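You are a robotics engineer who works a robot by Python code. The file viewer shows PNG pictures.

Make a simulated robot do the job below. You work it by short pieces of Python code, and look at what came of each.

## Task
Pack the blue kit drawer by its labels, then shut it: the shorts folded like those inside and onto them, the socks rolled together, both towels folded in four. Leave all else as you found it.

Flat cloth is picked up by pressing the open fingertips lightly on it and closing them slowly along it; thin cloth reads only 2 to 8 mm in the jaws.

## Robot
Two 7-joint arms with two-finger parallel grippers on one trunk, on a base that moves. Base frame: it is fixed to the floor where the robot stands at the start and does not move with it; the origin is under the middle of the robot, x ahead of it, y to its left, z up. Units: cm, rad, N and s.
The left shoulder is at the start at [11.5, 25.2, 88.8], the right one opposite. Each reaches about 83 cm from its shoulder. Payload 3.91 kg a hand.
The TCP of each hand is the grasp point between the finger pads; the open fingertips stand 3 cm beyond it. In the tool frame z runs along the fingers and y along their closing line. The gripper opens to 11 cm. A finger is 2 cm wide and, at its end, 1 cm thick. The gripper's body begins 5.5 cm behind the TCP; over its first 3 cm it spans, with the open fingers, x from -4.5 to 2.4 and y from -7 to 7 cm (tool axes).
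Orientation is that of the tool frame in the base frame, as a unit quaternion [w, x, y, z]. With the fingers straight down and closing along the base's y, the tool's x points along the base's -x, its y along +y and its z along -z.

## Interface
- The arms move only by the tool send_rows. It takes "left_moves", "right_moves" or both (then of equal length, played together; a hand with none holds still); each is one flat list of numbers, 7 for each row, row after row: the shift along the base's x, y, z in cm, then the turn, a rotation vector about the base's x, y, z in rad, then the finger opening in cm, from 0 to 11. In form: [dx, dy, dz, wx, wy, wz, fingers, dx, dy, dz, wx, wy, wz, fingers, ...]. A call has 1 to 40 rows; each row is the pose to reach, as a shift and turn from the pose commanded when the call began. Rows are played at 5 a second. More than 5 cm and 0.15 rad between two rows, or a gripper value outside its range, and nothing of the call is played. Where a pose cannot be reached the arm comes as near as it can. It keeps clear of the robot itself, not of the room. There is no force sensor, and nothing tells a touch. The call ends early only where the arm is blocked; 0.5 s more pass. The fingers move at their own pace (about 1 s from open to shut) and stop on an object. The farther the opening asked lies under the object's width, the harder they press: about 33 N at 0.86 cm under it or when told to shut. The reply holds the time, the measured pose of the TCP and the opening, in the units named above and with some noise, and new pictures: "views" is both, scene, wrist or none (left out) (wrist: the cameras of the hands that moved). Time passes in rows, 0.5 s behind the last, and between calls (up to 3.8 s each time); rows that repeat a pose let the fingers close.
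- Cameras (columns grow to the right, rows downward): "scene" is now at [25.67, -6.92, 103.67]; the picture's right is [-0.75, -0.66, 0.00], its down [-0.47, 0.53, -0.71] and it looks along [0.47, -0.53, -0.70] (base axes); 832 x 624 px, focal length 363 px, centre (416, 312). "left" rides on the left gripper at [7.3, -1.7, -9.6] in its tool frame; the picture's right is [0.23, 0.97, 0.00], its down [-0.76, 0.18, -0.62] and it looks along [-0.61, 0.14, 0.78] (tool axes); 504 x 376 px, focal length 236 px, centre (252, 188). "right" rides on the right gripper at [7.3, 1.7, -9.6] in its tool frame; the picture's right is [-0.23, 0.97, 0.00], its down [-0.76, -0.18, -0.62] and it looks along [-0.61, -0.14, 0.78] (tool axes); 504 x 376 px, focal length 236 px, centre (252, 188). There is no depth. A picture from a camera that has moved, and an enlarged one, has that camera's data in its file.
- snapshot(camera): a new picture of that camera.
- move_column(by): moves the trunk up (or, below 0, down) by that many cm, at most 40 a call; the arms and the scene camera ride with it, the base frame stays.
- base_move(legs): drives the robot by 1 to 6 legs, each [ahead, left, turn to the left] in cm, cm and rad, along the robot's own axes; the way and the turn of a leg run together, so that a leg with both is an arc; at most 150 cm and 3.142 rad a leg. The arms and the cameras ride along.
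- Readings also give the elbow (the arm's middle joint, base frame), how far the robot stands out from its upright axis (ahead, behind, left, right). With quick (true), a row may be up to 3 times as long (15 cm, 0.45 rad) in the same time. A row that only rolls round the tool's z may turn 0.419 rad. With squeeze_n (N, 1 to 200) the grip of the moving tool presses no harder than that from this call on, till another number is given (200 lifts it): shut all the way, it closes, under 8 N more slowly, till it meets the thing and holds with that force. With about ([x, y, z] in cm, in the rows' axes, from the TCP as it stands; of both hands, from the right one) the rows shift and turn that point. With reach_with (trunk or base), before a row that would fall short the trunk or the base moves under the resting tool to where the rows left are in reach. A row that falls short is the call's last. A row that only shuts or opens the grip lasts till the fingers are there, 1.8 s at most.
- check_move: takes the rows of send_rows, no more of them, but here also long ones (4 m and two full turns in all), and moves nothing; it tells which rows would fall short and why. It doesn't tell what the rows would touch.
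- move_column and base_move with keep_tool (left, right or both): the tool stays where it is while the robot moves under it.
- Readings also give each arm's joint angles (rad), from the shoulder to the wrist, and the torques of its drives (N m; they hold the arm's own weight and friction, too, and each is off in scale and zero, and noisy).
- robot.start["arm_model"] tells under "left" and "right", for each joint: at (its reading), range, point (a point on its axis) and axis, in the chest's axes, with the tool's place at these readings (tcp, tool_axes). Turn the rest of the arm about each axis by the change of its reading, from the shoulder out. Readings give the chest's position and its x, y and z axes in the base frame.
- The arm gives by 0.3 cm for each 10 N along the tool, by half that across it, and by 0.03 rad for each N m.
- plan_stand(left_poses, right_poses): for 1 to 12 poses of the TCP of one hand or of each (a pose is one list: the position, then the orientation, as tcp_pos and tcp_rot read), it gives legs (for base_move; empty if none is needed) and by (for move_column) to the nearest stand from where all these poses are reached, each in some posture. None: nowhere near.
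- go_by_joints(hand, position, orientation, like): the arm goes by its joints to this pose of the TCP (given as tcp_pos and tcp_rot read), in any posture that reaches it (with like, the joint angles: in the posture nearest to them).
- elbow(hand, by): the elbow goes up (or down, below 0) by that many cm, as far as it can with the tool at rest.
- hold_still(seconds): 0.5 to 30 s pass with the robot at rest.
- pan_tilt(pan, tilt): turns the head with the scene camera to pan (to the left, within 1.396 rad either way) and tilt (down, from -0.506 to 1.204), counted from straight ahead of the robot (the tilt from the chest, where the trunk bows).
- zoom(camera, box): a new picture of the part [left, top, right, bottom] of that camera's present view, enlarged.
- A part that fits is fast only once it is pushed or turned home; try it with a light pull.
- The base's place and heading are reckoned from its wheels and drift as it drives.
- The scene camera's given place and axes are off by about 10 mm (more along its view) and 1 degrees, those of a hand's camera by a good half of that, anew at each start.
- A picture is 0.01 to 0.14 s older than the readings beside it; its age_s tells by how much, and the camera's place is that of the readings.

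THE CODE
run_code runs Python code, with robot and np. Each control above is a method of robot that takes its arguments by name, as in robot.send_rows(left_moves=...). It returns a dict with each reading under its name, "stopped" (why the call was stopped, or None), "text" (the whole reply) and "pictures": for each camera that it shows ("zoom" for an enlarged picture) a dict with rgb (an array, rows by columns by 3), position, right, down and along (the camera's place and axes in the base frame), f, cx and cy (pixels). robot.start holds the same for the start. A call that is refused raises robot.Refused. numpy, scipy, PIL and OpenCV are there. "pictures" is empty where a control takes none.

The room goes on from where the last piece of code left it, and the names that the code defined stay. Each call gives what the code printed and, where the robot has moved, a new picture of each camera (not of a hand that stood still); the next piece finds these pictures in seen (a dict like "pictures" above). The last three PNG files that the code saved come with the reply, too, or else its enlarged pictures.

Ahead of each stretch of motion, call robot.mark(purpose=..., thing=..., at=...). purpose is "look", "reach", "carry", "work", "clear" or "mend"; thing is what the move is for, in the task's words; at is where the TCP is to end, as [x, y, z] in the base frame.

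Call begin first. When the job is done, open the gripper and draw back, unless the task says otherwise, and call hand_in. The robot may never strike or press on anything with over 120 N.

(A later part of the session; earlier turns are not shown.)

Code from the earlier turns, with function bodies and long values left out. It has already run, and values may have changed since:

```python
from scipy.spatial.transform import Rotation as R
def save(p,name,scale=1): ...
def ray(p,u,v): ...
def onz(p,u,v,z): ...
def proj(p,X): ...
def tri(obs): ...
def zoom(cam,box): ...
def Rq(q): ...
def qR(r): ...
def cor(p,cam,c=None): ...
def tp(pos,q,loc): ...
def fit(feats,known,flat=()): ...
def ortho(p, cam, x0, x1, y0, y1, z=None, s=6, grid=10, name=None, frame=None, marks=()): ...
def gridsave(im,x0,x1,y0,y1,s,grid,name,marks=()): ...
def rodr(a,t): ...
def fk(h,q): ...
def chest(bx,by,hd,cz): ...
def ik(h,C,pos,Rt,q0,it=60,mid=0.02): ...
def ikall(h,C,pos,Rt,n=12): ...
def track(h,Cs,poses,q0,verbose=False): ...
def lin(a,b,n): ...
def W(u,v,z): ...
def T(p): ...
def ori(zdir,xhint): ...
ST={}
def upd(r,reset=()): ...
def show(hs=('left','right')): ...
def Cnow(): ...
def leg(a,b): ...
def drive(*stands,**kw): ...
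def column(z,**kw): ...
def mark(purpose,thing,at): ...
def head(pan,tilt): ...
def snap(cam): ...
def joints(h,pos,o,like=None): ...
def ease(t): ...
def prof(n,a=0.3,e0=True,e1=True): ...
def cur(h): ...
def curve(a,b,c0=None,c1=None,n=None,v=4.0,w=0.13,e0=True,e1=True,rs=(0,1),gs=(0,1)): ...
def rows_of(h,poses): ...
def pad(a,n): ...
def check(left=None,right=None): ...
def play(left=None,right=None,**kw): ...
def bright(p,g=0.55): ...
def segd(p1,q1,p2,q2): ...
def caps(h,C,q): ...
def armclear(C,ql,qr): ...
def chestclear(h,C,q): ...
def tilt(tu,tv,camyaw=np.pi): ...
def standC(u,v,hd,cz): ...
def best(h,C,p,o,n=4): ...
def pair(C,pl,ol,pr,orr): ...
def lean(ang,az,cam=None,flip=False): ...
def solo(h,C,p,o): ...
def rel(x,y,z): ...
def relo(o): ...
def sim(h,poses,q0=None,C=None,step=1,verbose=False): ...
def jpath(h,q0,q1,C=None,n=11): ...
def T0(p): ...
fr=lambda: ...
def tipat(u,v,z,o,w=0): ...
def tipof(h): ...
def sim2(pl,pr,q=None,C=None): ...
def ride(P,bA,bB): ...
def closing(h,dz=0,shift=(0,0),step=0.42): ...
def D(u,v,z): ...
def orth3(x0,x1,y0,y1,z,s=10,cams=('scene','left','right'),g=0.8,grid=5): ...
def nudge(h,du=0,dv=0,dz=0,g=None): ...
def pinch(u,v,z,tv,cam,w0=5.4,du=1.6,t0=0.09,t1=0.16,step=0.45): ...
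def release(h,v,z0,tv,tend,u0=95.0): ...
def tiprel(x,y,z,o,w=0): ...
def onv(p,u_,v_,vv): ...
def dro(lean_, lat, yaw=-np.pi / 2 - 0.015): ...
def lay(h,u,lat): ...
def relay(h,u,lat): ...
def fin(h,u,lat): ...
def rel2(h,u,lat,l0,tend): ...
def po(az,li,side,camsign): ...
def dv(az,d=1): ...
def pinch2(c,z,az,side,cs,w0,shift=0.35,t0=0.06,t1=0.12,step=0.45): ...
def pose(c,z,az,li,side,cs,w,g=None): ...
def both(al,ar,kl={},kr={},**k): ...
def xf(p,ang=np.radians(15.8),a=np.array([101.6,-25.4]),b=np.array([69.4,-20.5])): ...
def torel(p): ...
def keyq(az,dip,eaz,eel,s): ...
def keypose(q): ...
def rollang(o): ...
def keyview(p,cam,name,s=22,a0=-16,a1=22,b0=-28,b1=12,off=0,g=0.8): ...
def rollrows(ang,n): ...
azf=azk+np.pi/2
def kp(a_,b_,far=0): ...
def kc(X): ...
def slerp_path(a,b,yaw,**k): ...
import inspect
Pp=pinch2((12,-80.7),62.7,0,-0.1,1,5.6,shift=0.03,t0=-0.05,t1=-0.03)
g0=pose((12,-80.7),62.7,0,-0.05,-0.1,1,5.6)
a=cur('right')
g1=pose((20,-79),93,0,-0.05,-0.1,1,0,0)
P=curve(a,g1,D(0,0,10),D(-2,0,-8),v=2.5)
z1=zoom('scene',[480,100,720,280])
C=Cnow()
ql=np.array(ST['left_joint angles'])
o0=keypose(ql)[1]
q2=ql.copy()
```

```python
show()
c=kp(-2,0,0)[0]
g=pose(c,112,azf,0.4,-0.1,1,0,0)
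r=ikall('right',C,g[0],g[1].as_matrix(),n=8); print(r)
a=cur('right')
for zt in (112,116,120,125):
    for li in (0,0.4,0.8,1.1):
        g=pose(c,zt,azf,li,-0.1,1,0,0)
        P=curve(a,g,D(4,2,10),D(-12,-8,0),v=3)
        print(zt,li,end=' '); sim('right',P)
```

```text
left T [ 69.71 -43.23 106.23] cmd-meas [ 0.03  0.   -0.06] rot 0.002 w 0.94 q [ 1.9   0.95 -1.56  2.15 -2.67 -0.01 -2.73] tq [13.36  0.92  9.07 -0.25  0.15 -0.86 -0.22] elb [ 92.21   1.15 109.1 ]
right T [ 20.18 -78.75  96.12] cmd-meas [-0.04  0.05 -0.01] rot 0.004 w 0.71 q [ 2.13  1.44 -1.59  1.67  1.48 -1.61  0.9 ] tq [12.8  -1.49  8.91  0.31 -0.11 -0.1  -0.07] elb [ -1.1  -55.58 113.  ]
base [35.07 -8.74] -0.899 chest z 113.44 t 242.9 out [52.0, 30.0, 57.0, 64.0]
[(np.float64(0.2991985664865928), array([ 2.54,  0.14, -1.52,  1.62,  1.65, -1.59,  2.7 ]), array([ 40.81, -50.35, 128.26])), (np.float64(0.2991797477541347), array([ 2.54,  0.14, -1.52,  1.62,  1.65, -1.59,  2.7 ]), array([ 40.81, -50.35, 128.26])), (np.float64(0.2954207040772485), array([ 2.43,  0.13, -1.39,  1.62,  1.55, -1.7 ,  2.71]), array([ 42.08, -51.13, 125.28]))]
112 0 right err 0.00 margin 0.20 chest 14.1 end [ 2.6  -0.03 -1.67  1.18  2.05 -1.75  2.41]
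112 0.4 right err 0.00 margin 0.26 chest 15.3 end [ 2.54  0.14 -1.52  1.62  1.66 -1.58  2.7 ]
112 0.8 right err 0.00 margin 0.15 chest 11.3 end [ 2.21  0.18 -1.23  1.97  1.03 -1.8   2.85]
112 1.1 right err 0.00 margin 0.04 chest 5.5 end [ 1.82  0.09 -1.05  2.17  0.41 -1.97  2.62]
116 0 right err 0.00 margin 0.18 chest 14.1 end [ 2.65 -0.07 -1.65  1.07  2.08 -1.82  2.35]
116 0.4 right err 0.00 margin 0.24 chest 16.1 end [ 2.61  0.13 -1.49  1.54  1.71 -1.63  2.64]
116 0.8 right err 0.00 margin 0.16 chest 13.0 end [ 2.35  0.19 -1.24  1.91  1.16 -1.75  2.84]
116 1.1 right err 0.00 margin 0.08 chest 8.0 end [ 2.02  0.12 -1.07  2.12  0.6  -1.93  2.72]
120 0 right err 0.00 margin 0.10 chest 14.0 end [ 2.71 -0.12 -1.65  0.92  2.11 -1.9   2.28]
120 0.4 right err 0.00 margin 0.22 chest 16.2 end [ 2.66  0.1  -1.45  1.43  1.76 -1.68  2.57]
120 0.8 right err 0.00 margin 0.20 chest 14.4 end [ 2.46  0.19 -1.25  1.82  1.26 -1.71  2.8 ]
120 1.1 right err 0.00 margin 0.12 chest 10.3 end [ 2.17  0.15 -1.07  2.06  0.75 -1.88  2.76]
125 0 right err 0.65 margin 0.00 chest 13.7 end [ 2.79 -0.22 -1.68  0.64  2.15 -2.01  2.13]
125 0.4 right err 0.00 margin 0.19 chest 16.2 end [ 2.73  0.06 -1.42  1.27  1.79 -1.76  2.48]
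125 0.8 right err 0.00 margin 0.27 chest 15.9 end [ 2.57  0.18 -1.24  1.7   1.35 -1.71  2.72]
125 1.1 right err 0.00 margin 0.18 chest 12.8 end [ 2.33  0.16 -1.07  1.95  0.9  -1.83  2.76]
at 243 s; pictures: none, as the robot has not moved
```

```python
cz1=cor(z1,'scene')
def ray(c,px):
    d=np.array(c['along'])+np.array(c['right'])*(px[0]-c['cx'])/c['f']+np.array(c['down'])*(px[1]-c['cy'])/c['f']
    return np.array(c['position']),d
def onv(c,px,v):
    o,d=ray(c,px); o=T(o); d=T(d); t=(v-o[1])/d[1]; return o+t*d
def onu(c,px,u):
    o,d=ray(c,px); o=T(o); d=T(d); t=(u-o[0])/d[0]; return o+t*d
for nm,px in [('tip',(412,276)),('outer cuff far',(272,402)),('inner far',(279,470)),('lowest',(281,554)),('lowest2',(322,545)),('loop bot',(325,522)),('loop r',(440,488)),('toe',(415,330))]:
    print(nm,[onv(cz1,px,v).round(1).tolist() for v in (-72,-76,-80,-84)])
print(T(tipof('right')))
```

```text
tip [[24.4, -72.0, 97.0], [22.8, -76.0, 94.4], [21.1, -80.0, 91.7], [19.5, -84.0, 89.1]]
outer cuff far [[27.8, -72.0, 90.5], [26.5, -76.0, 87.3], [25.2, -80.0, 84.1], [23.8, -84.0, 80.9]]
inner far [[26.4, -72.0, 86.7], [24.9, -76.0, 83.1], [23.5, -80.0, 79.6], [22.0, -84.0, 76.1]]
lowest [[24.7, -72.0, 81.3], [23.1, -76.0, 77.3], [21.5, -80.0, 73.3], [19.9, -84.0, 69.3]]
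lowest2 [[23.0, -72.0, 82.1], [21.2, -76.0, 78.2], [19.5, -80.0, 74.3], [17.7, -84.0, 70.4]]
loop bot [[23.4, -72.0, 83.6], [21.6, -76.0, 79.9], [19.9, -80.0, 76.1], [18.2, -84.0, 72.3]]
loop r [[19.1, -72.0, 86.3], [17.0, -76.0, 82.7], [14.9, -80.0, 79.1], [12.8, -84.0, 75.6]]
toe [[23.4, -72.0, 94.5], [21.6, -76.0, 91.7], [19.9, -80.0, 88.9], [18.2, -84.0, 86.0]]
[ 13.56 -80.42  93.04]
at 243 s; pictures: none, as the robot has not moved
```

```python
c=kp(7,0,-1.5)[0]
g=pose(c,121.5,azf,0.2,-0.1,1,0,0)
a=cur('right')
PR=curve(a,g,D(3,1,14),-14*np.array(D(*dv(-2.1+np.pi),0))+D(-6,3,0),v=3.2)
aL=cur('left')
ang=-rollang(aL[1])
gl=(aL[0],aL[1]*R.from_rotvec([0,0,ang]),7.0)
PL=curve(aL,gl,n=len(PR))
print(len(PR),ang,rollang(gl[1]))
for p_ in PR[::3]: print(T(p_[0]).round(1),end=' ')
sim('right',PR); print(check(left=PL,right=PR))
```

```text
25 -0.5479434512029007 -6.056859252037824e-17
[ 20.4 -78.6  97. ] [ 22.3 -77.6 101.2] [ 26.6 -74.9 106.8] [ 33.  -70.8 112.4] [ 40.  -66.2 116.9] [ 47.2 -61.3 120.6] [ 54.5 -56.4 123.2] [ 59.9 -52.7 124.4] [ 63.  -50.5 124.6] right err 0.00 margin 0.13 chest 18.2 end [ 2.71  0.23 -1.56  1.32  1.95 -1.8   2.34]
every row is in reach
at 244 s; pictures: scene
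```

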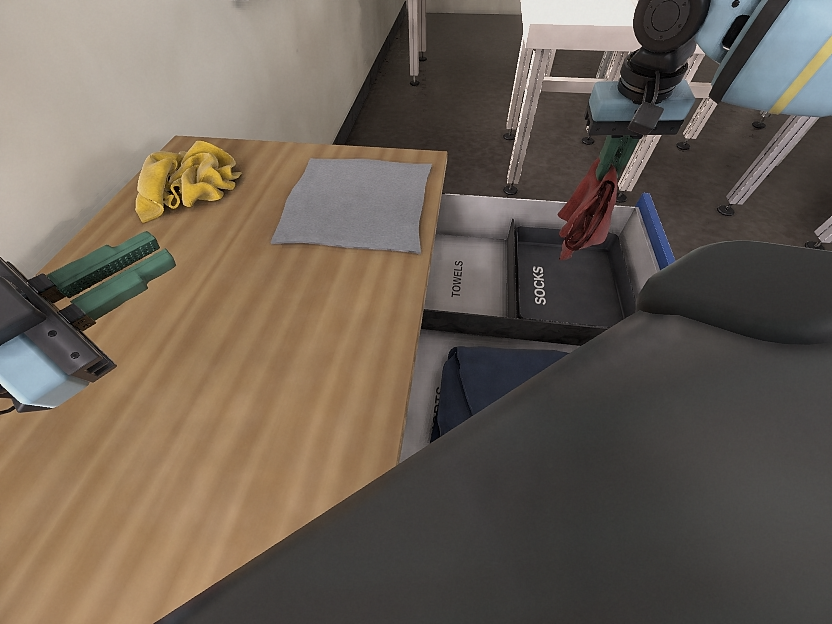

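```python
mark('mend','socks',PR[-1][0])
play(left=PL,right=PR)
head(0.1,0.65)
show()
S18=snap('scene'); Hl=snap('left')
c18=cor(S18,'scene')
pc=proj(c18,W(*kp(3,0,0)[0],112)); print(pc)
z1=zoom('scene',[int(pc[0]-160),int(pc[1]-130),int(pc[0]+160),int(pc[1]+110)]); save(z1,'z1.png',1)
keyview(z1,'scene','k1.png',a0=-16,a1=22,b0=-12,b1=24)
```

```text
left T [ 69.69 -43.25 106.18] cmd-meas [ 0.05  0.02 -0.01] rot 0.002 w 6.95 q [ 1.91  0.95 -1.57  2.15 -2.4  -0.01 -2.46] tq [12.3   1.21  9.12 -0.11  0.12 -1.07 -0.19] elb [ 92.2    1.06 109.2 ]
right T [ 62.98 -50.47 124.6 ] cmd-meas [ 0.   -0.06  0.02] rot 0.007 w 0.71 q [ 2.67  0.23 -1.49  1.33  1.89 -1.84  2.35] tq [20.96  2.46  6.9  -1.85 -0.13  0.05 -0.03] elb [ 32.78 -53.43 131.59]
base [35.07 -8.74] -0.899 chest z 113.36 t 250.9 out [55.0, 30.0, 57.0, 36.0]
[462.37 277.32]
at 251 s; pictures: scene, right, left, z1.png, k1.png
```

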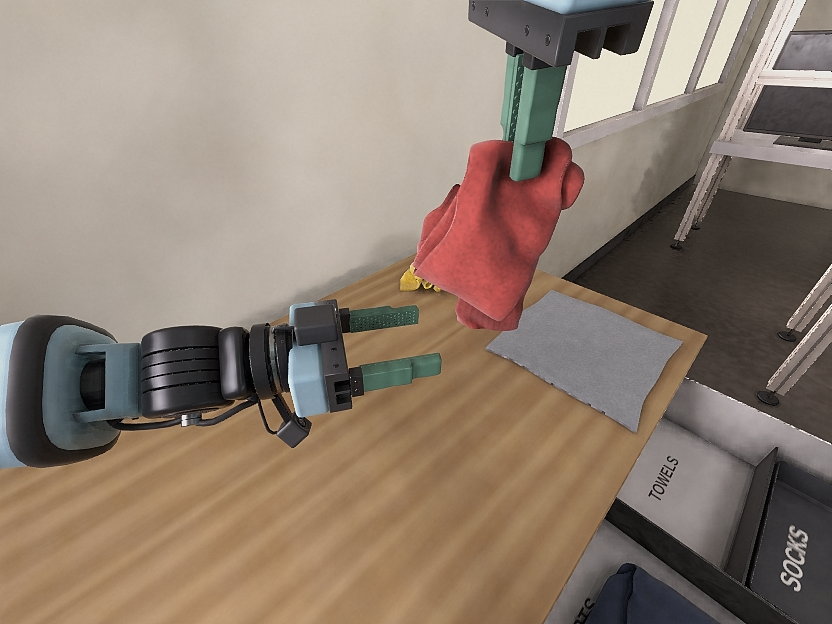

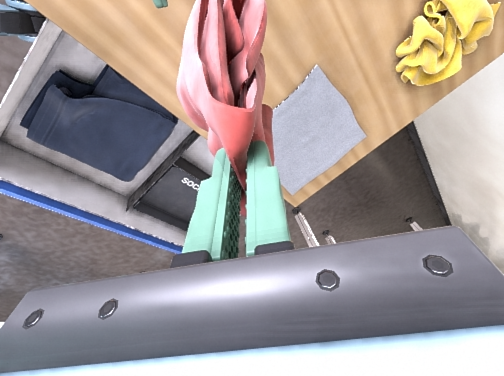

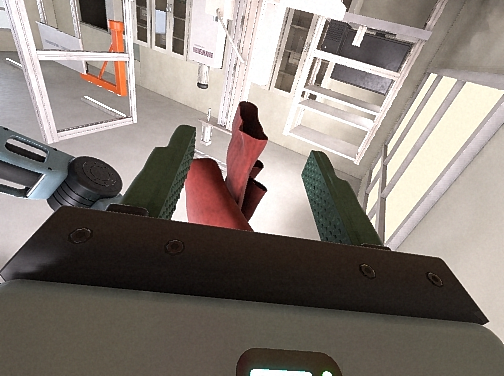

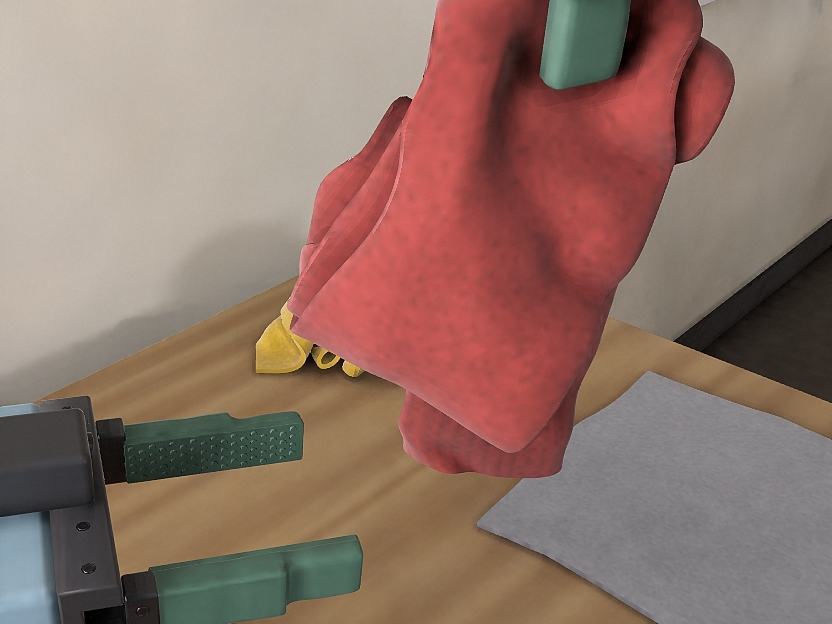

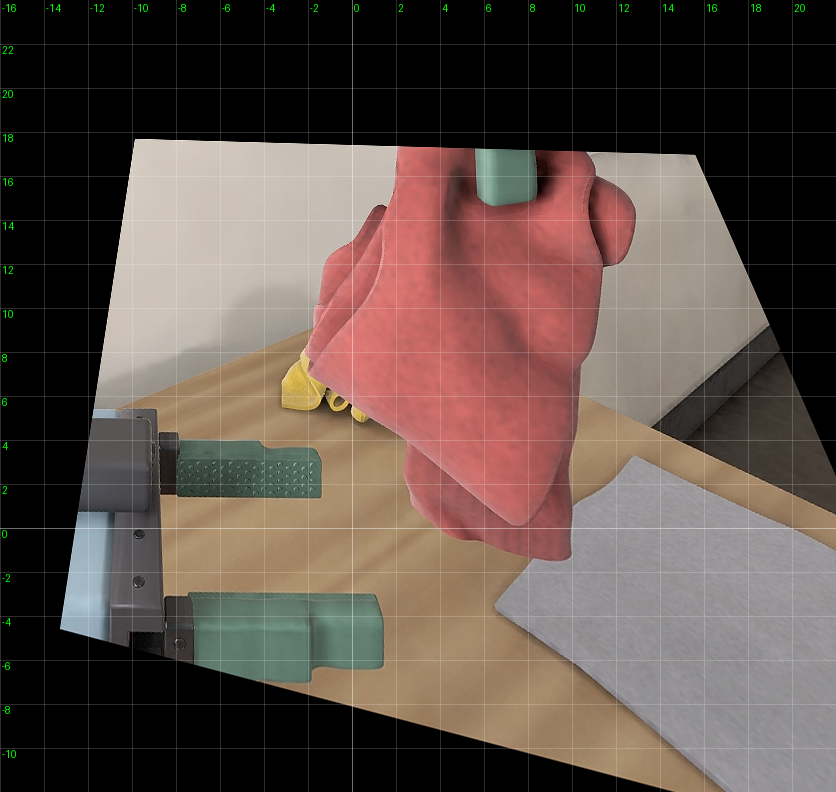

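```python
Zl2=zoom('left',[150,85,350,235]); save(Zl2,'z2.png',2)
cl2=cor(Zl2,'left'); cz=cor(z1,'scene')
def K(p):
    p=np.array(p); o=np.array(W(*kp(0,0,0)[0],kp(0,0,0)[1])); d=p-o
    f=np.array(D(*dv(azf),0)); ax=np.array(D(*dv(azf-np.pi/2),0))
    return np.array([d@ax,d[2],d@f]).round(1)
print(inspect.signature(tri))
def onfar(c,px,far):
    o,d=ray(c,px); f=np.array(D(*dv(azf),0)); o0=np.array(W(*kp(0,0,0)[0],0))
    t=(far-(o-o0)@f)/(d@f); return K(o+t*d)
for nm,px in [('cuff L',(402,440)),('cuff R',(560,474)),('loop low',(513,452)),('loop L',(292,328))]:
    print(nm,[onfar(cz,px,f_).tolist() for f_ in (-4,-3,-2,-1,0,1)])
```

```text
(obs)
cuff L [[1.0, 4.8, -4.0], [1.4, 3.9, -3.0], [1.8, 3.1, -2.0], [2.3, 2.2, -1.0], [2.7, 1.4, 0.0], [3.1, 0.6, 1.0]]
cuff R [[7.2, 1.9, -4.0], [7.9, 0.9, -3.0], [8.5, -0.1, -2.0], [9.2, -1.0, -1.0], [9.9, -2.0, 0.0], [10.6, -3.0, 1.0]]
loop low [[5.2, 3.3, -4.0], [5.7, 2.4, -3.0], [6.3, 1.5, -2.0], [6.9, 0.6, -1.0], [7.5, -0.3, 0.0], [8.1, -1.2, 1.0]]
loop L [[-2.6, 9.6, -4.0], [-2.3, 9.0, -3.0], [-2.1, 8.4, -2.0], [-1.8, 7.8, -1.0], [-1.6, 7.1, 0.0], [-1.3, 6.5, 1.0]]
at 251 s; pictures: z2.png
```

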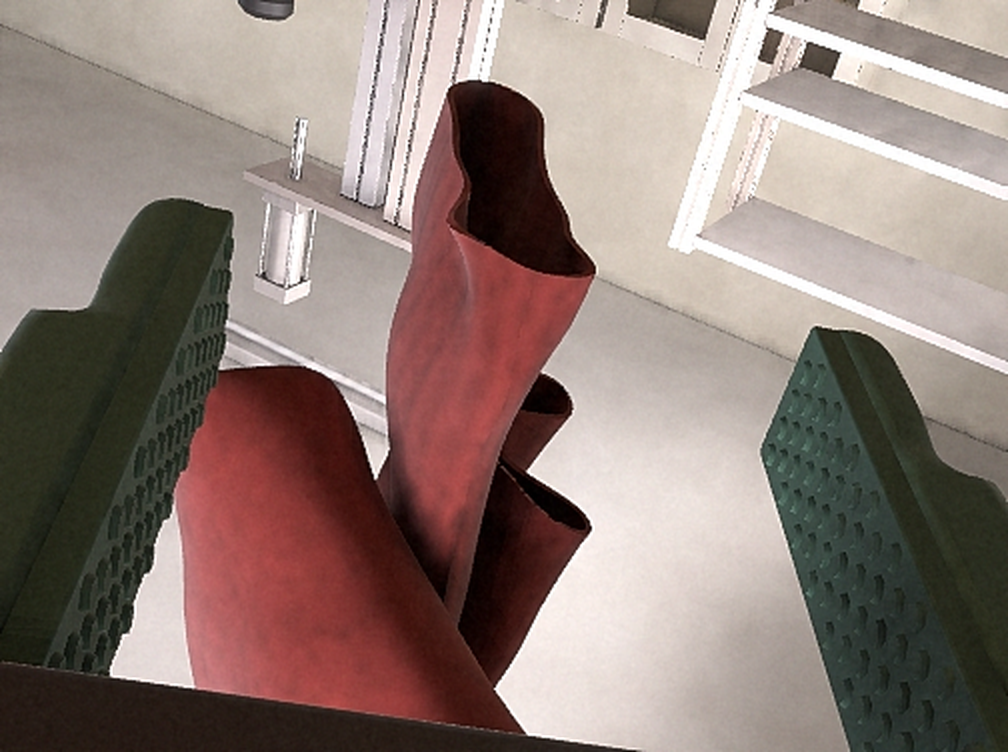

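```python
def tri2(c1,p1,c2,p2):
    o1,d1=ray(c1,p1); o2,d2=ray(c2,p2)
    A=np.c_[d1,-d2]; t=np.linalg.lstsq(A,o2-o1,rcond=None)[0]
    a_=o1+t[0]*d1; b_=o2+t[1]*d2
    return (a_+b_)/2, np.linalg.norm(a_-b_)
h=lambda x,y:(x/2,y/2)
for nm,ps,pl in [('cuff R',(560,474),h(470,82)),('cuff L near',(425,468),h(450,222)),('cuff L far',(400,420),h(595,272)),('loop low',(513,452),h(295,367)),('near tip top',(355,536),h(222,370)),('far tip bot',(303,460),h(812,328))]:
    p_,e=tri2(cz,ps,cl2,pl); print(nm,K(p_),round(e,2))
def ona(c,px,a_):
    o,d=ray(c,px); f=np.array(D(*dv(azf-np.pi/2),0)); o0=np.array(W(*kp(0,0,0)[0],0))
    t=(a_-(o-o0)@f)/(d@f); return K(o+t*d)
for nm,pl,aa in [('outer far corner',h(560,390),(9,10,11,12,13)),('outer near corner',h(588,530),(2,3,4,5)),('loop mid',h(400,535),(0,1,2,3))]:
    print(nm,[ona(cl2,pl,x).tolist() for x in aa])
print(K(cur('right')[0]))
```

```text
cuff R [ 9.1 -0.8 -0.8] 0.64
cuff L near [ 3.6  0.1 -0.6] 0.4
cuff L far [3.5 0.5 1.8] 0.77
loop low [ 5.2  3.3 -3.2] 1.11
near tip top [-0.4  0.6 -3.5] 0.4
far tip bot [-0.5 -1.3  3.3] 0.16
outer far corner [[9.0, 5.2, 2.6], [10.0, 5.7, 2.8], [11.0, 6.3, 3.0], [12.0, 6.8, 3.2], [13.0, 7.4, 3.4]]
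outer near corner [[2.0, 3.8, 2.2], [3.0, 4.5, 2.5], [4.0, 5.2, 2.8], [5.0, 5.9, 3.0]]
loop mid [[-0.0, 3.0, -0.8], [1.0, 3.7, -0.7], [2.0, 4.5, -0.6], [3.0, 5.2, -0.6]]
[ 6.7 18.5 -2.1]
at 251 s; pictures: none, as the robot has not moved
```

```python
AX=np.array(D(*dv(azf-np.pi/2),0)); FA=np.array(D(*dv(azf),0)); UP=np.array([0,0,1.])
def sh(p,da,db,df,g=None,o=None): return (p[0]+da*AX+db*UP+df*FA,p[1] if o is None else o,p[2] if g is None else g)
a=cur('right')
m=sh(a,-8,-0.3,-3.4); e=sh(a,-8,-7.6,-3.8)
P=curve(a,m,-4*AX-0.4*UP,2.0*FA+1.0*AX,v=1.8,e1=False)+curve(m,e,v=1.5,e0=True)
print(len(P),check(right=P))
mark('mend','socks',e[0])
play(right=P)
show()
S18=snap('scene'); c18=cor(S18,'scene')
pc=proj(c18,W(*kp(-2,0,0)[0],109))
z1=zoom('scene',[int(pc[0]-140),int(pc[1]-110),int(pc[0]+140),int(pc[1]+100)]); save(z1,'z1.png',1)
Hl=snap('left'); save(Hl,'z2.png',2)
```

```text
13 every row is in reach
left T [ 69.7  -43.25 106.18] cmd-meas [ 0.04  0.02 -0.01] rot 0.002 w 6.95 q [ 1.9   0.95 -1.57  2.15 -2.4  -0.01 -2.46] tq [13.    0.64  9.48 -0.3   0.18 -1.12 -0.19] elb [ 92.2    1.06 109.2 ]
right T [ 63.76 -41.7  117.01] cmd-meas [ 0.02 -0.01  0.01] rot 0.006 w 0.71 q [ 2.62  0.17 -1.52  1.62  1.91 -1.69  2.67] tq [19.72  4.41  7.65 -2.15 -0.14  0.   -0.02] elb [ 34.92 -53.1  130.41]
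base [35.07 -8.74] -0.899 chest z 113.47 t 253.8 out [54.0, 30.0, 57.0, 33.0]
at 254 s; pictures: scene, right, z1.png, z2.png
```

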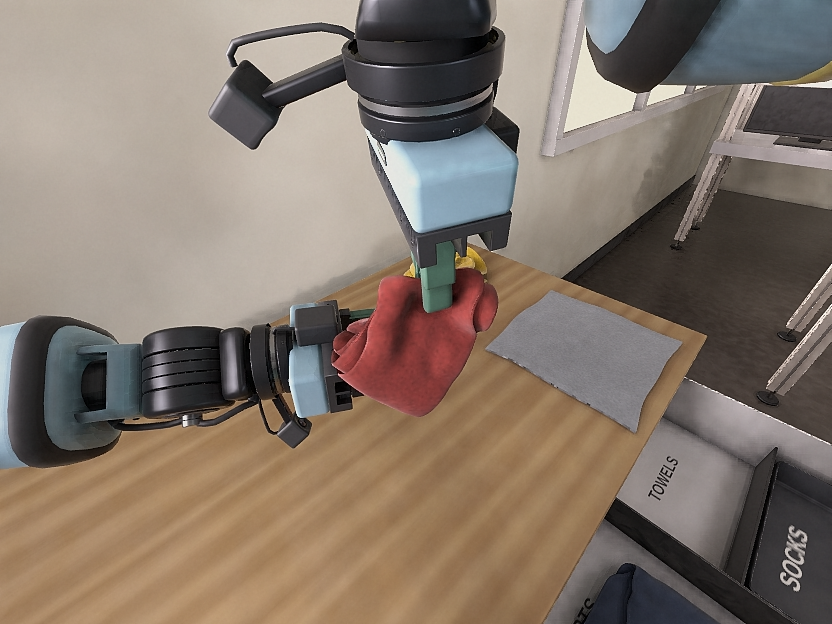

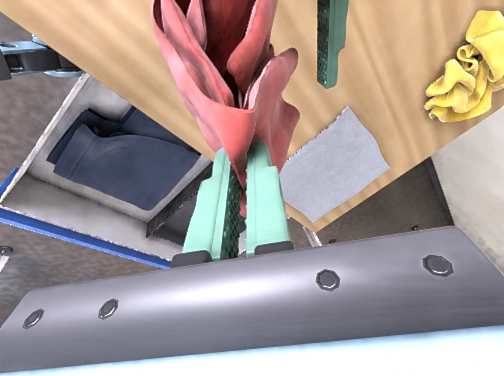

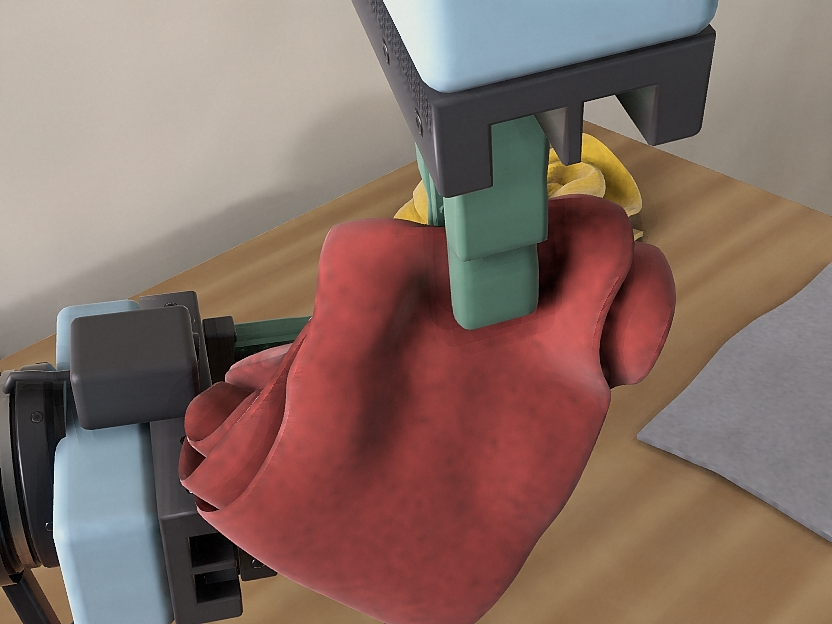

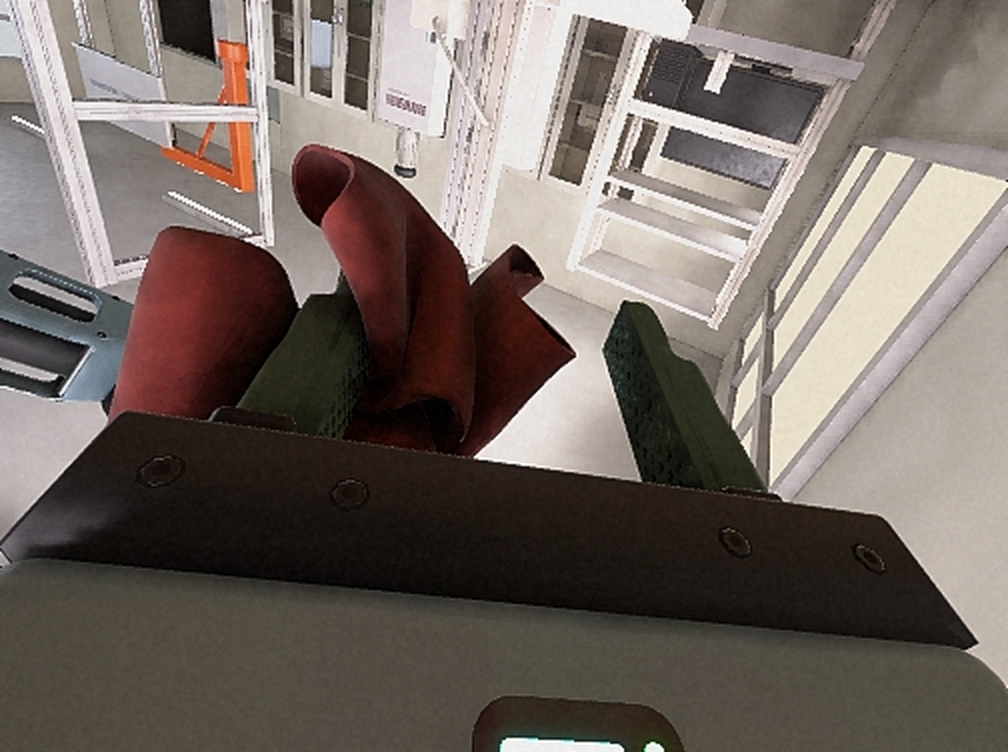

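```python
a=cur('right')
e=sh(a,0,0.0,2.6)
P=curve(a,e,0.6*FA+0.8*UP,-0.6*FA+0.8*UP,n=4)
play(right=P)
Hl=snap('left'); save(Hl,'z2.png',2)
cl2=cor(Hl,'left')
```

```text
at 255 s; pictures: scene, right, z2.png
```

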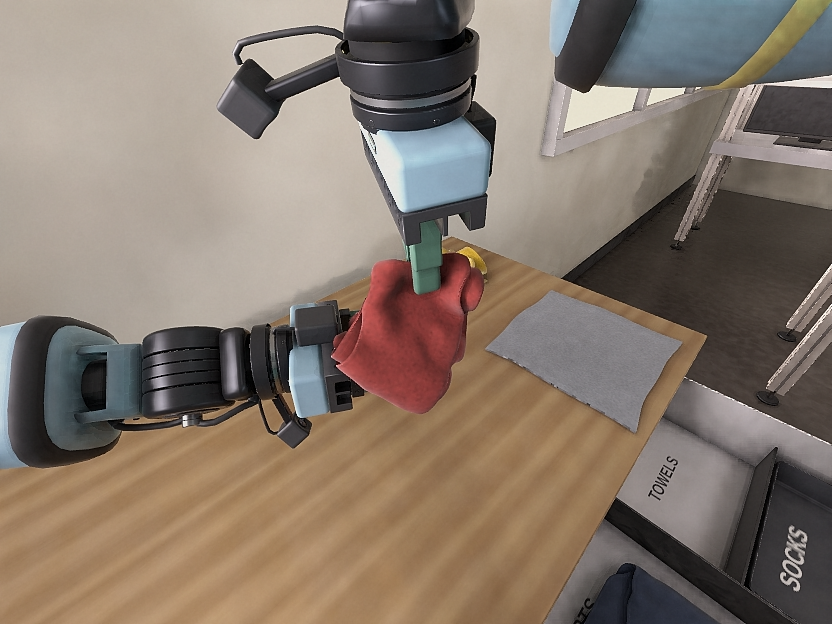

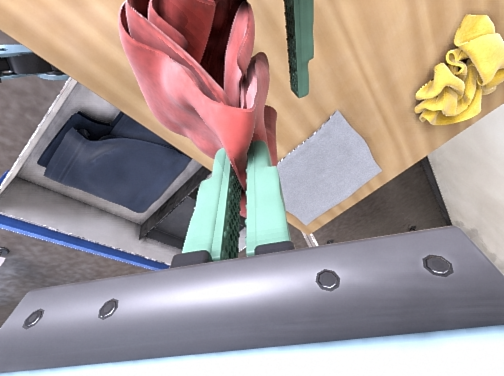

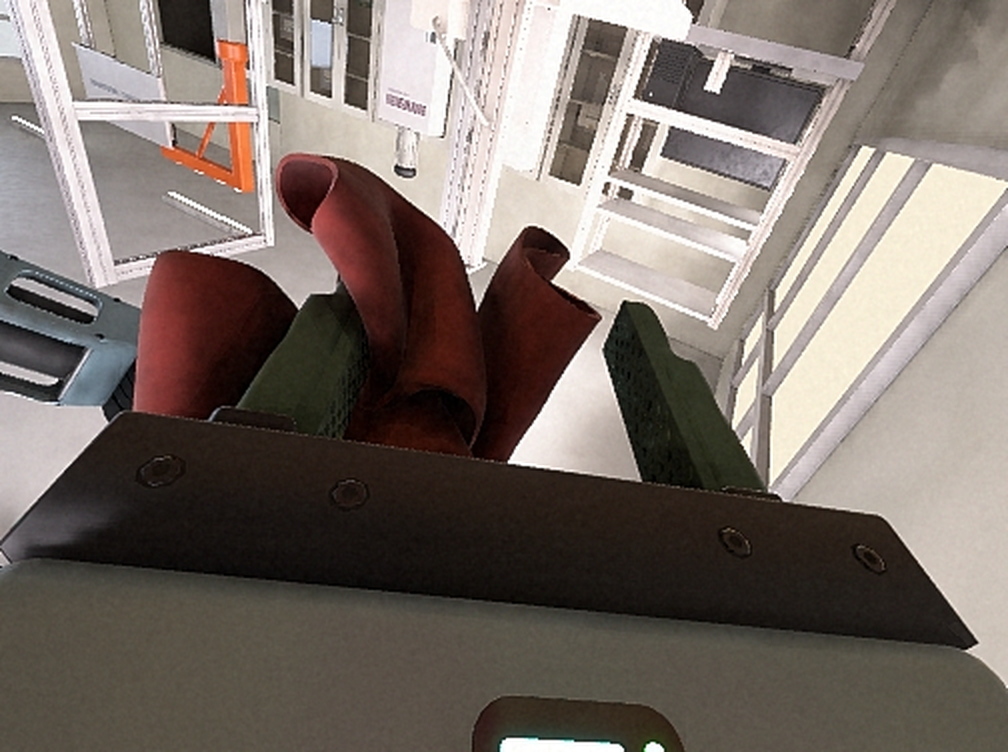

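```python
for nm,pl,aa in [('J near edge',h(440,392),(-6,-5,-4,-3)),('J far',h(400,200),(1,2,3,4)),('cuff end',h(305,160),(0,1,2,3)),('outer far corner',h(535,230),(1,2,3,4)),('outer near corner',h(598,318),(-5,-4,-3,-2))]:
    print(nm,[ona(cl2,pl,x).tolist() for x in aa])
# draw the pad outline where it will be when shut
import cv2
im=cv2.resize(bright(Hl,0.6)['rgb'] if isinstance(bright(Hl,0.6),dict) else bright(Hl,0.6),None,fx=2,fy=2,interpolation=cv2.INTER_CUBIC).copy()
o0=np.array(W(*kp(0,0,0)[0],kp(0,0,0)[1]))
for f_,col in ((0,(0,255,0)),(-3.5,(255,255,0)),(1.8,(0,255,255))):
    pts=[proj(cl2,o0+a_*AX+b_*UP+f_*FA) for a_,b_ in ((-7,-1),(0,-1),(0,1),(-7,1))]
    cv2.polylines(im,[(np.array(pts)*2).astype(np.int32)],False,col,1)
from PIL import Image
Image.fromarray(im).save('z2.png')
```

```text
J near edge [[-6.0, -1.2, -1.6], [-5.0, -0.4, -1.6], [-4.0, 0.4, -1.5], [-3.0, 1.2, -1.5]]
J far [[1.0, -2.3, -3.5], [2.0, -2.0, -3.6], [3.0, -1.7, -3.7], [4.0, -1.4, -3.8]]
cuff end [[0.0, -3.1, -5.7], [1.0, -2.8, -6.0], [2.0, -2.5, -6.3], [3.0, -2.3, -6.6]]
outer far corner [[1.0, -2.3, 0.5], [2.0, -2.0, 0.7], [3.0, -1.7, 0.9], [4.0, -1.4, 1.0]]
outer near corner [[-5.0, -2.8, 1.1], [-4.0, -2.3, 1.5], [-3.0, -1.8, 1.9], [-2.0, -1.3, 2.2]]
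at 255 s; pictures: z2.png
```

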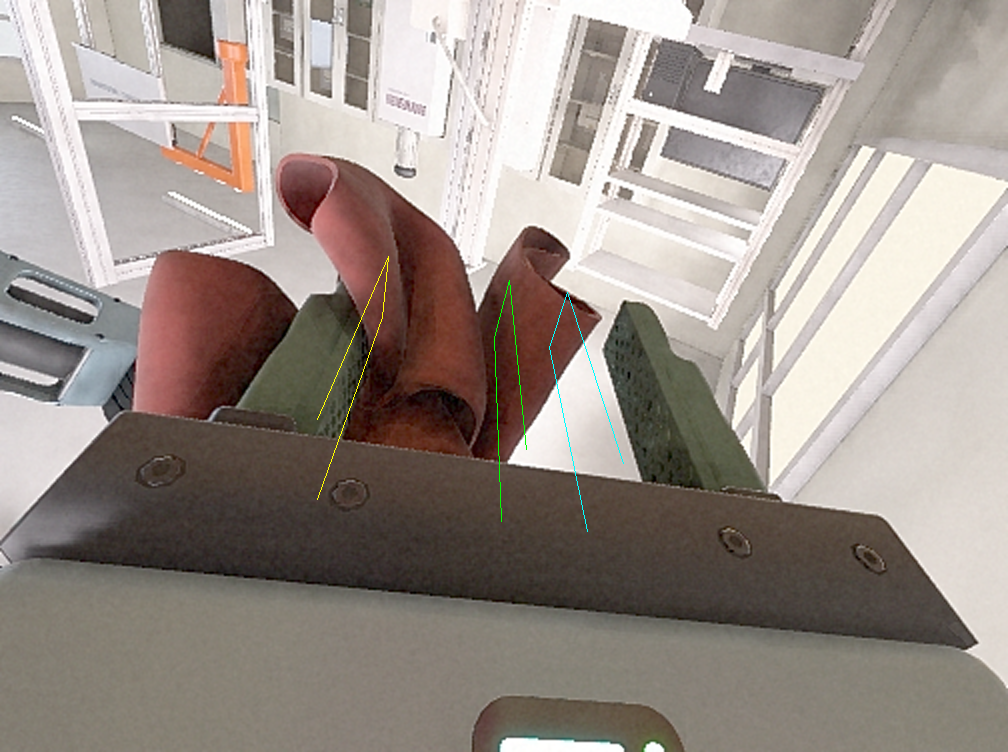

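```python
a=cur('right'); aL=cur('left')
PR=curve(a,sh(a,0,-1.0,1.2),n=7)
PL=[(aL[0],aL[1],w_) for w_ in (6,5,4,3,2,1,0,0)]
play(left=PL,right=PR)
show()
Hl=snap('left'); save(Hl,'z2.png',2)
```

```text
left T [ 69.7  -43.25 106.18] cmd-meas [ 0.04  0.02 -0.01] rot 0.002 w 0.65 q [ 1.9   0.95 -1.57  2.15 -2.4  -0.01 -2.46] tq [13.16  0.56  9.23 -0.49  0.14 -1.14 -0.26] elb [ 92.2    1.06 109.2 ]
right T [ 66.99 -43.58 116.04] cmd-meas [ 0.06 -0.05 -0.02] rot 0.006 w 0.71 q [ 2.58  0.12 -1.54  1.49  1.85 -1.68  2.58] tq [20.37  3.52  7.58 -1.83 -0.13  0.03 -0.05] elb [ 36.97 -52.56 129.21]
base [35.07 -8.74] -0.899 chest z 113.48 t 257.1 out [52.0, 30.0, 57.0, 32.0]
at 257 s; pictures: scene, right, left, z2.png
```

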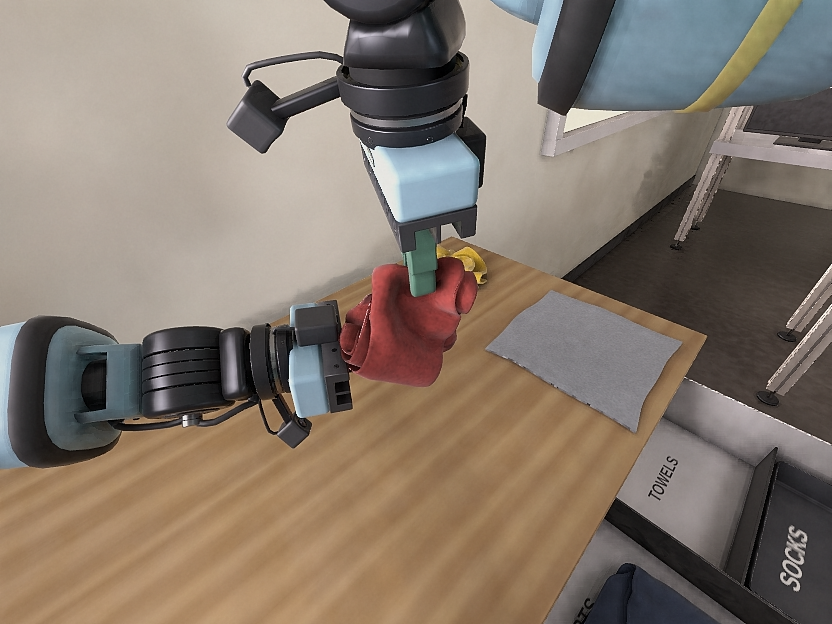

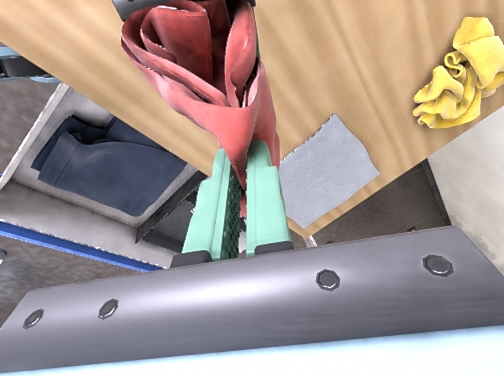

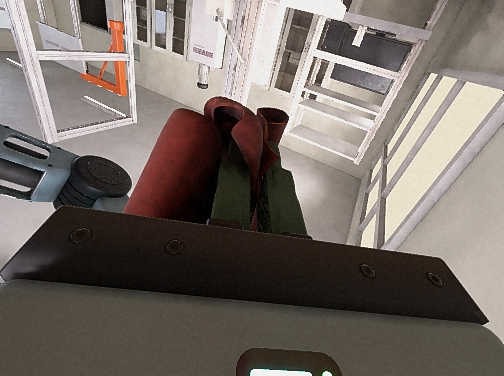

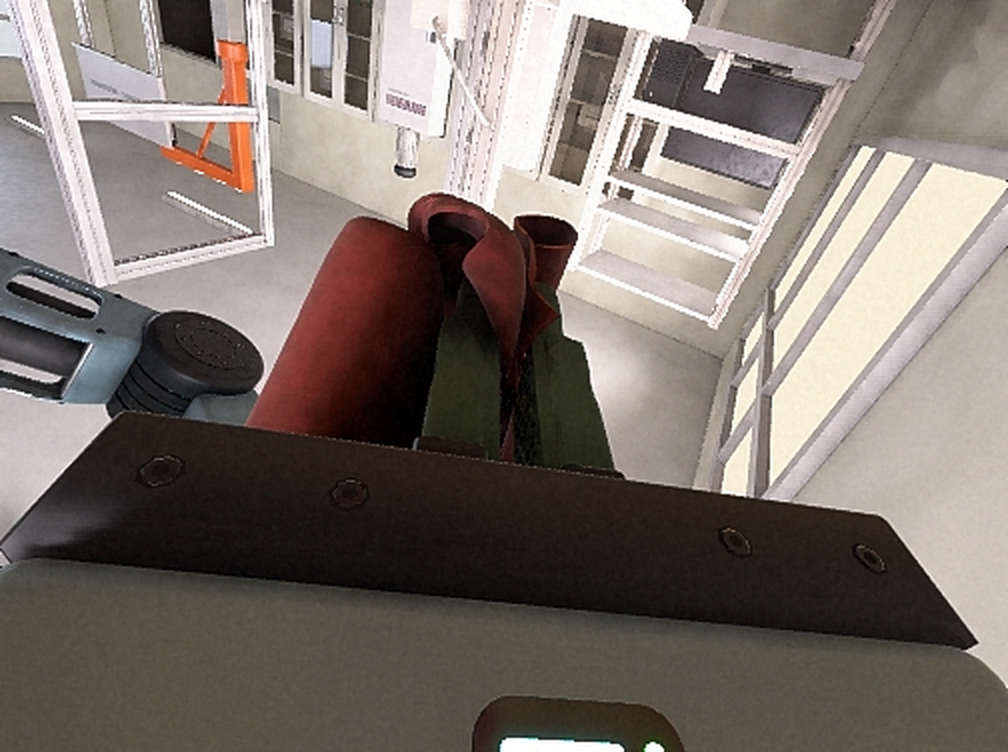

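```python
print(ST['trunk travel left (down, up)'])
mark('work','socks',cur('left')[0]+np.array([0,0,9.]))
column(122.0)
show()
C=Cnow()
pk=cur('left')[0].copy()
print(kp(0,0,0),K(cur('right')[0]))
a=cur('right')
e1=sh(a,0.7,-3.2,-5.8)
P=curve(a,e1,-2.5*FA,1.8*UP-0.5*FA,n=5)
P+=[sh(e1,0,0,0,g=2.0),sh(e1,0,0.3,-0.3,g=4.5)]
e2=sh(e1,15,5,-1,g=8)
P+=curve(P[-1],e2,5*UP-1*FA,-6*AX+1*UP,v=3)
sim('right',P); print(check(right=P))
```

```text
[-38.9, 12.5]
left T [ 69.72 -43.28 114.54] cmd-meas [0. 0. 0.] rot 0.0 w 0.65 q [ 1.76  0.9  -1.65  2.02 -2.49 -0.1  -2.35] tq [13.55  1.03  9.77  0.26  0.29 -0.97 -0.13] elb [ 90.13   1.71 119.31]
right T [ 67.09 -43.66 124.37] cmd-meas [0. 0. 0.] rot 0.0 w 0.71 q [ 2.05  0.03 -1.16  1.38  1.45 -1.99  2.52] tq [22.98  2.07  7.84  0.42 -0.03 -0.06  0.02] elb [ 39.28 -51.23 129.59]
base [35.07 -8.75] -0.899 chest z 122.5 t 259.0 out [52.0, 28.0, 56.0, 32.0]
(array([ 68.19, -45.86]), np.float64(114.40382381021409)) [-1.3 10.  -2.1]
right err 0.00 margin 0.33 chest 15.0 end [ 2.48  0.56 -1.69  1.71  1.9  -1.64  2.35]
every row is in reach
at 259 s; pictures: scene, right, left
```

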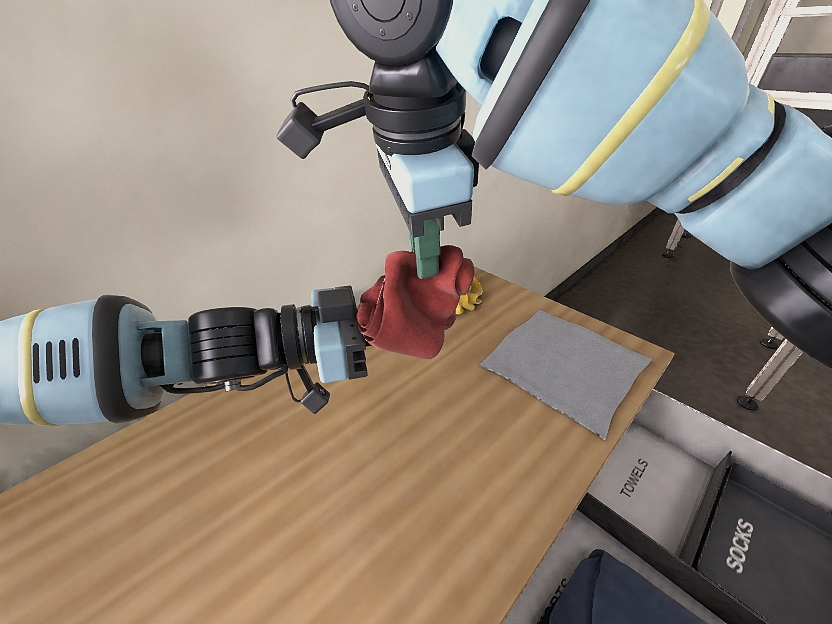

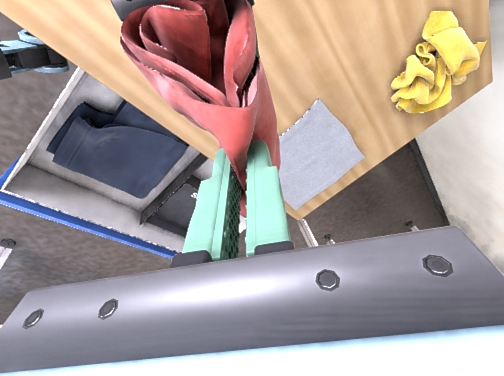

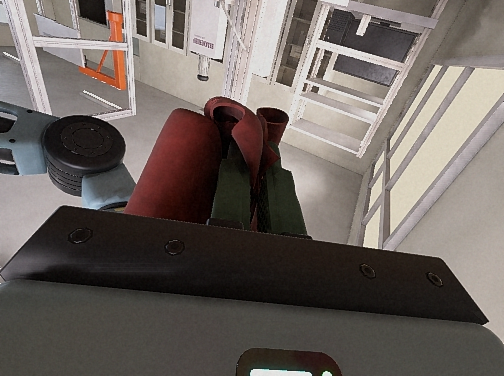

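```python
mark('work','socks',P[-1][0])
play(right=P)
show()
S18=snap('scene'); c18=cor(S18,'scene')
keyview(S18,'scene','k1.png',s=14,a0=-20,a1=22,b0=-42,b1=12,off=-1.5)
```

```text
left T [ 69.7  -43.22 114.72] cmd-meas [ 0.02 -0.06 -0.18] rot 0.004 w 0.65 q [ 1.76  0.9  -1.65  2.02 -2.49 -0.1  -2.35] tq [14.18  0.22  9.63 -0.97  0.24 -1.16 -0.18] elb [ 90.13   1.81 119.5 ]
right T [ 53.14 -53.73 126.38] cmd-meas [ 0.12  0.   -0.21] rot 0.005 w 8.01 q [ 2.33  0.56 -1.5   1.71  1.81 -1.76  2.38] tq [20.11 -0.58  8.11 -1.33 -0.09  0.06 -0.03] elb [ 22.16 -56.97 135.9 ]
base [35.07 -8.74] -0.899 chest z 122.57 t 263.5 out [52.0, 28.0, 56.0, 47.0]
at 264 s; pictures: scene, right, k1.png
```

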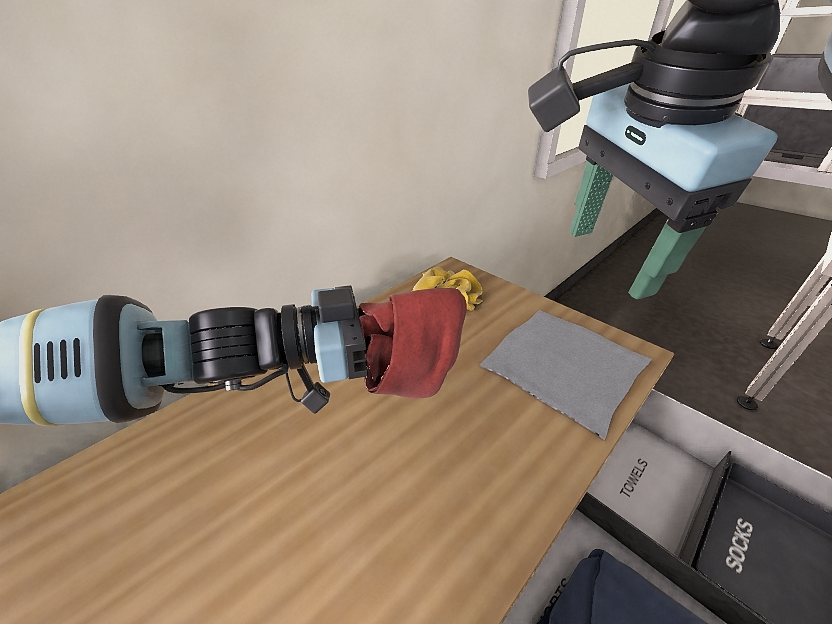

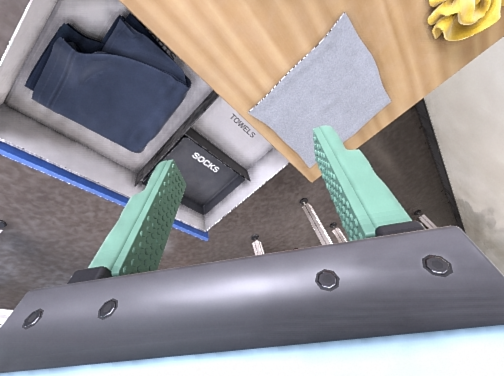

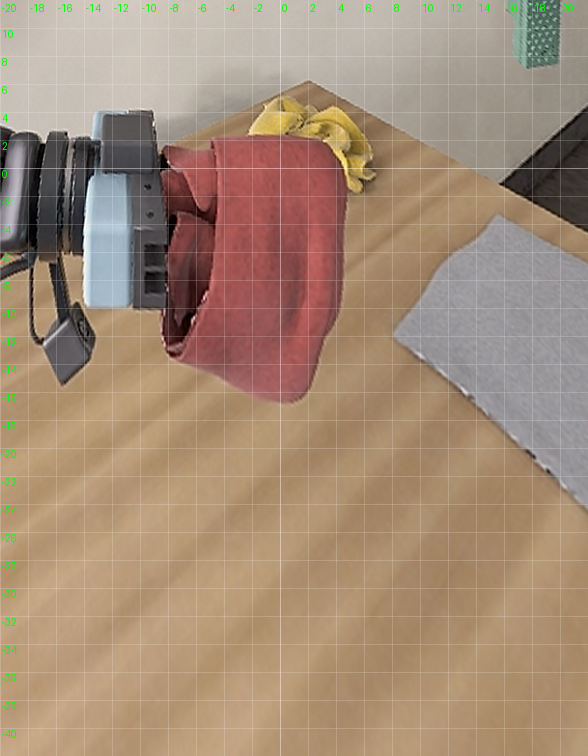

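```python
z1=zoom('scene',[330,275,500,403]); save(z1,'z1.png',1)
Hl=snap('left'); save(Hl,'z2.png',2)
Zl2=zoom('left',[90,60,330,240]); 
b_=bright(Zl2,0.6); b_=b_['rgb'] if isinstance(b_,dict) else b_
Image.fromarray(cv2.resize(b_,None,fx=2,fy=2,interpolation=cv2.INTER_CUBIC)).save('z3.png')
```

```text
at 264 s; pictures: z1.png, z2.png, z3.png
```

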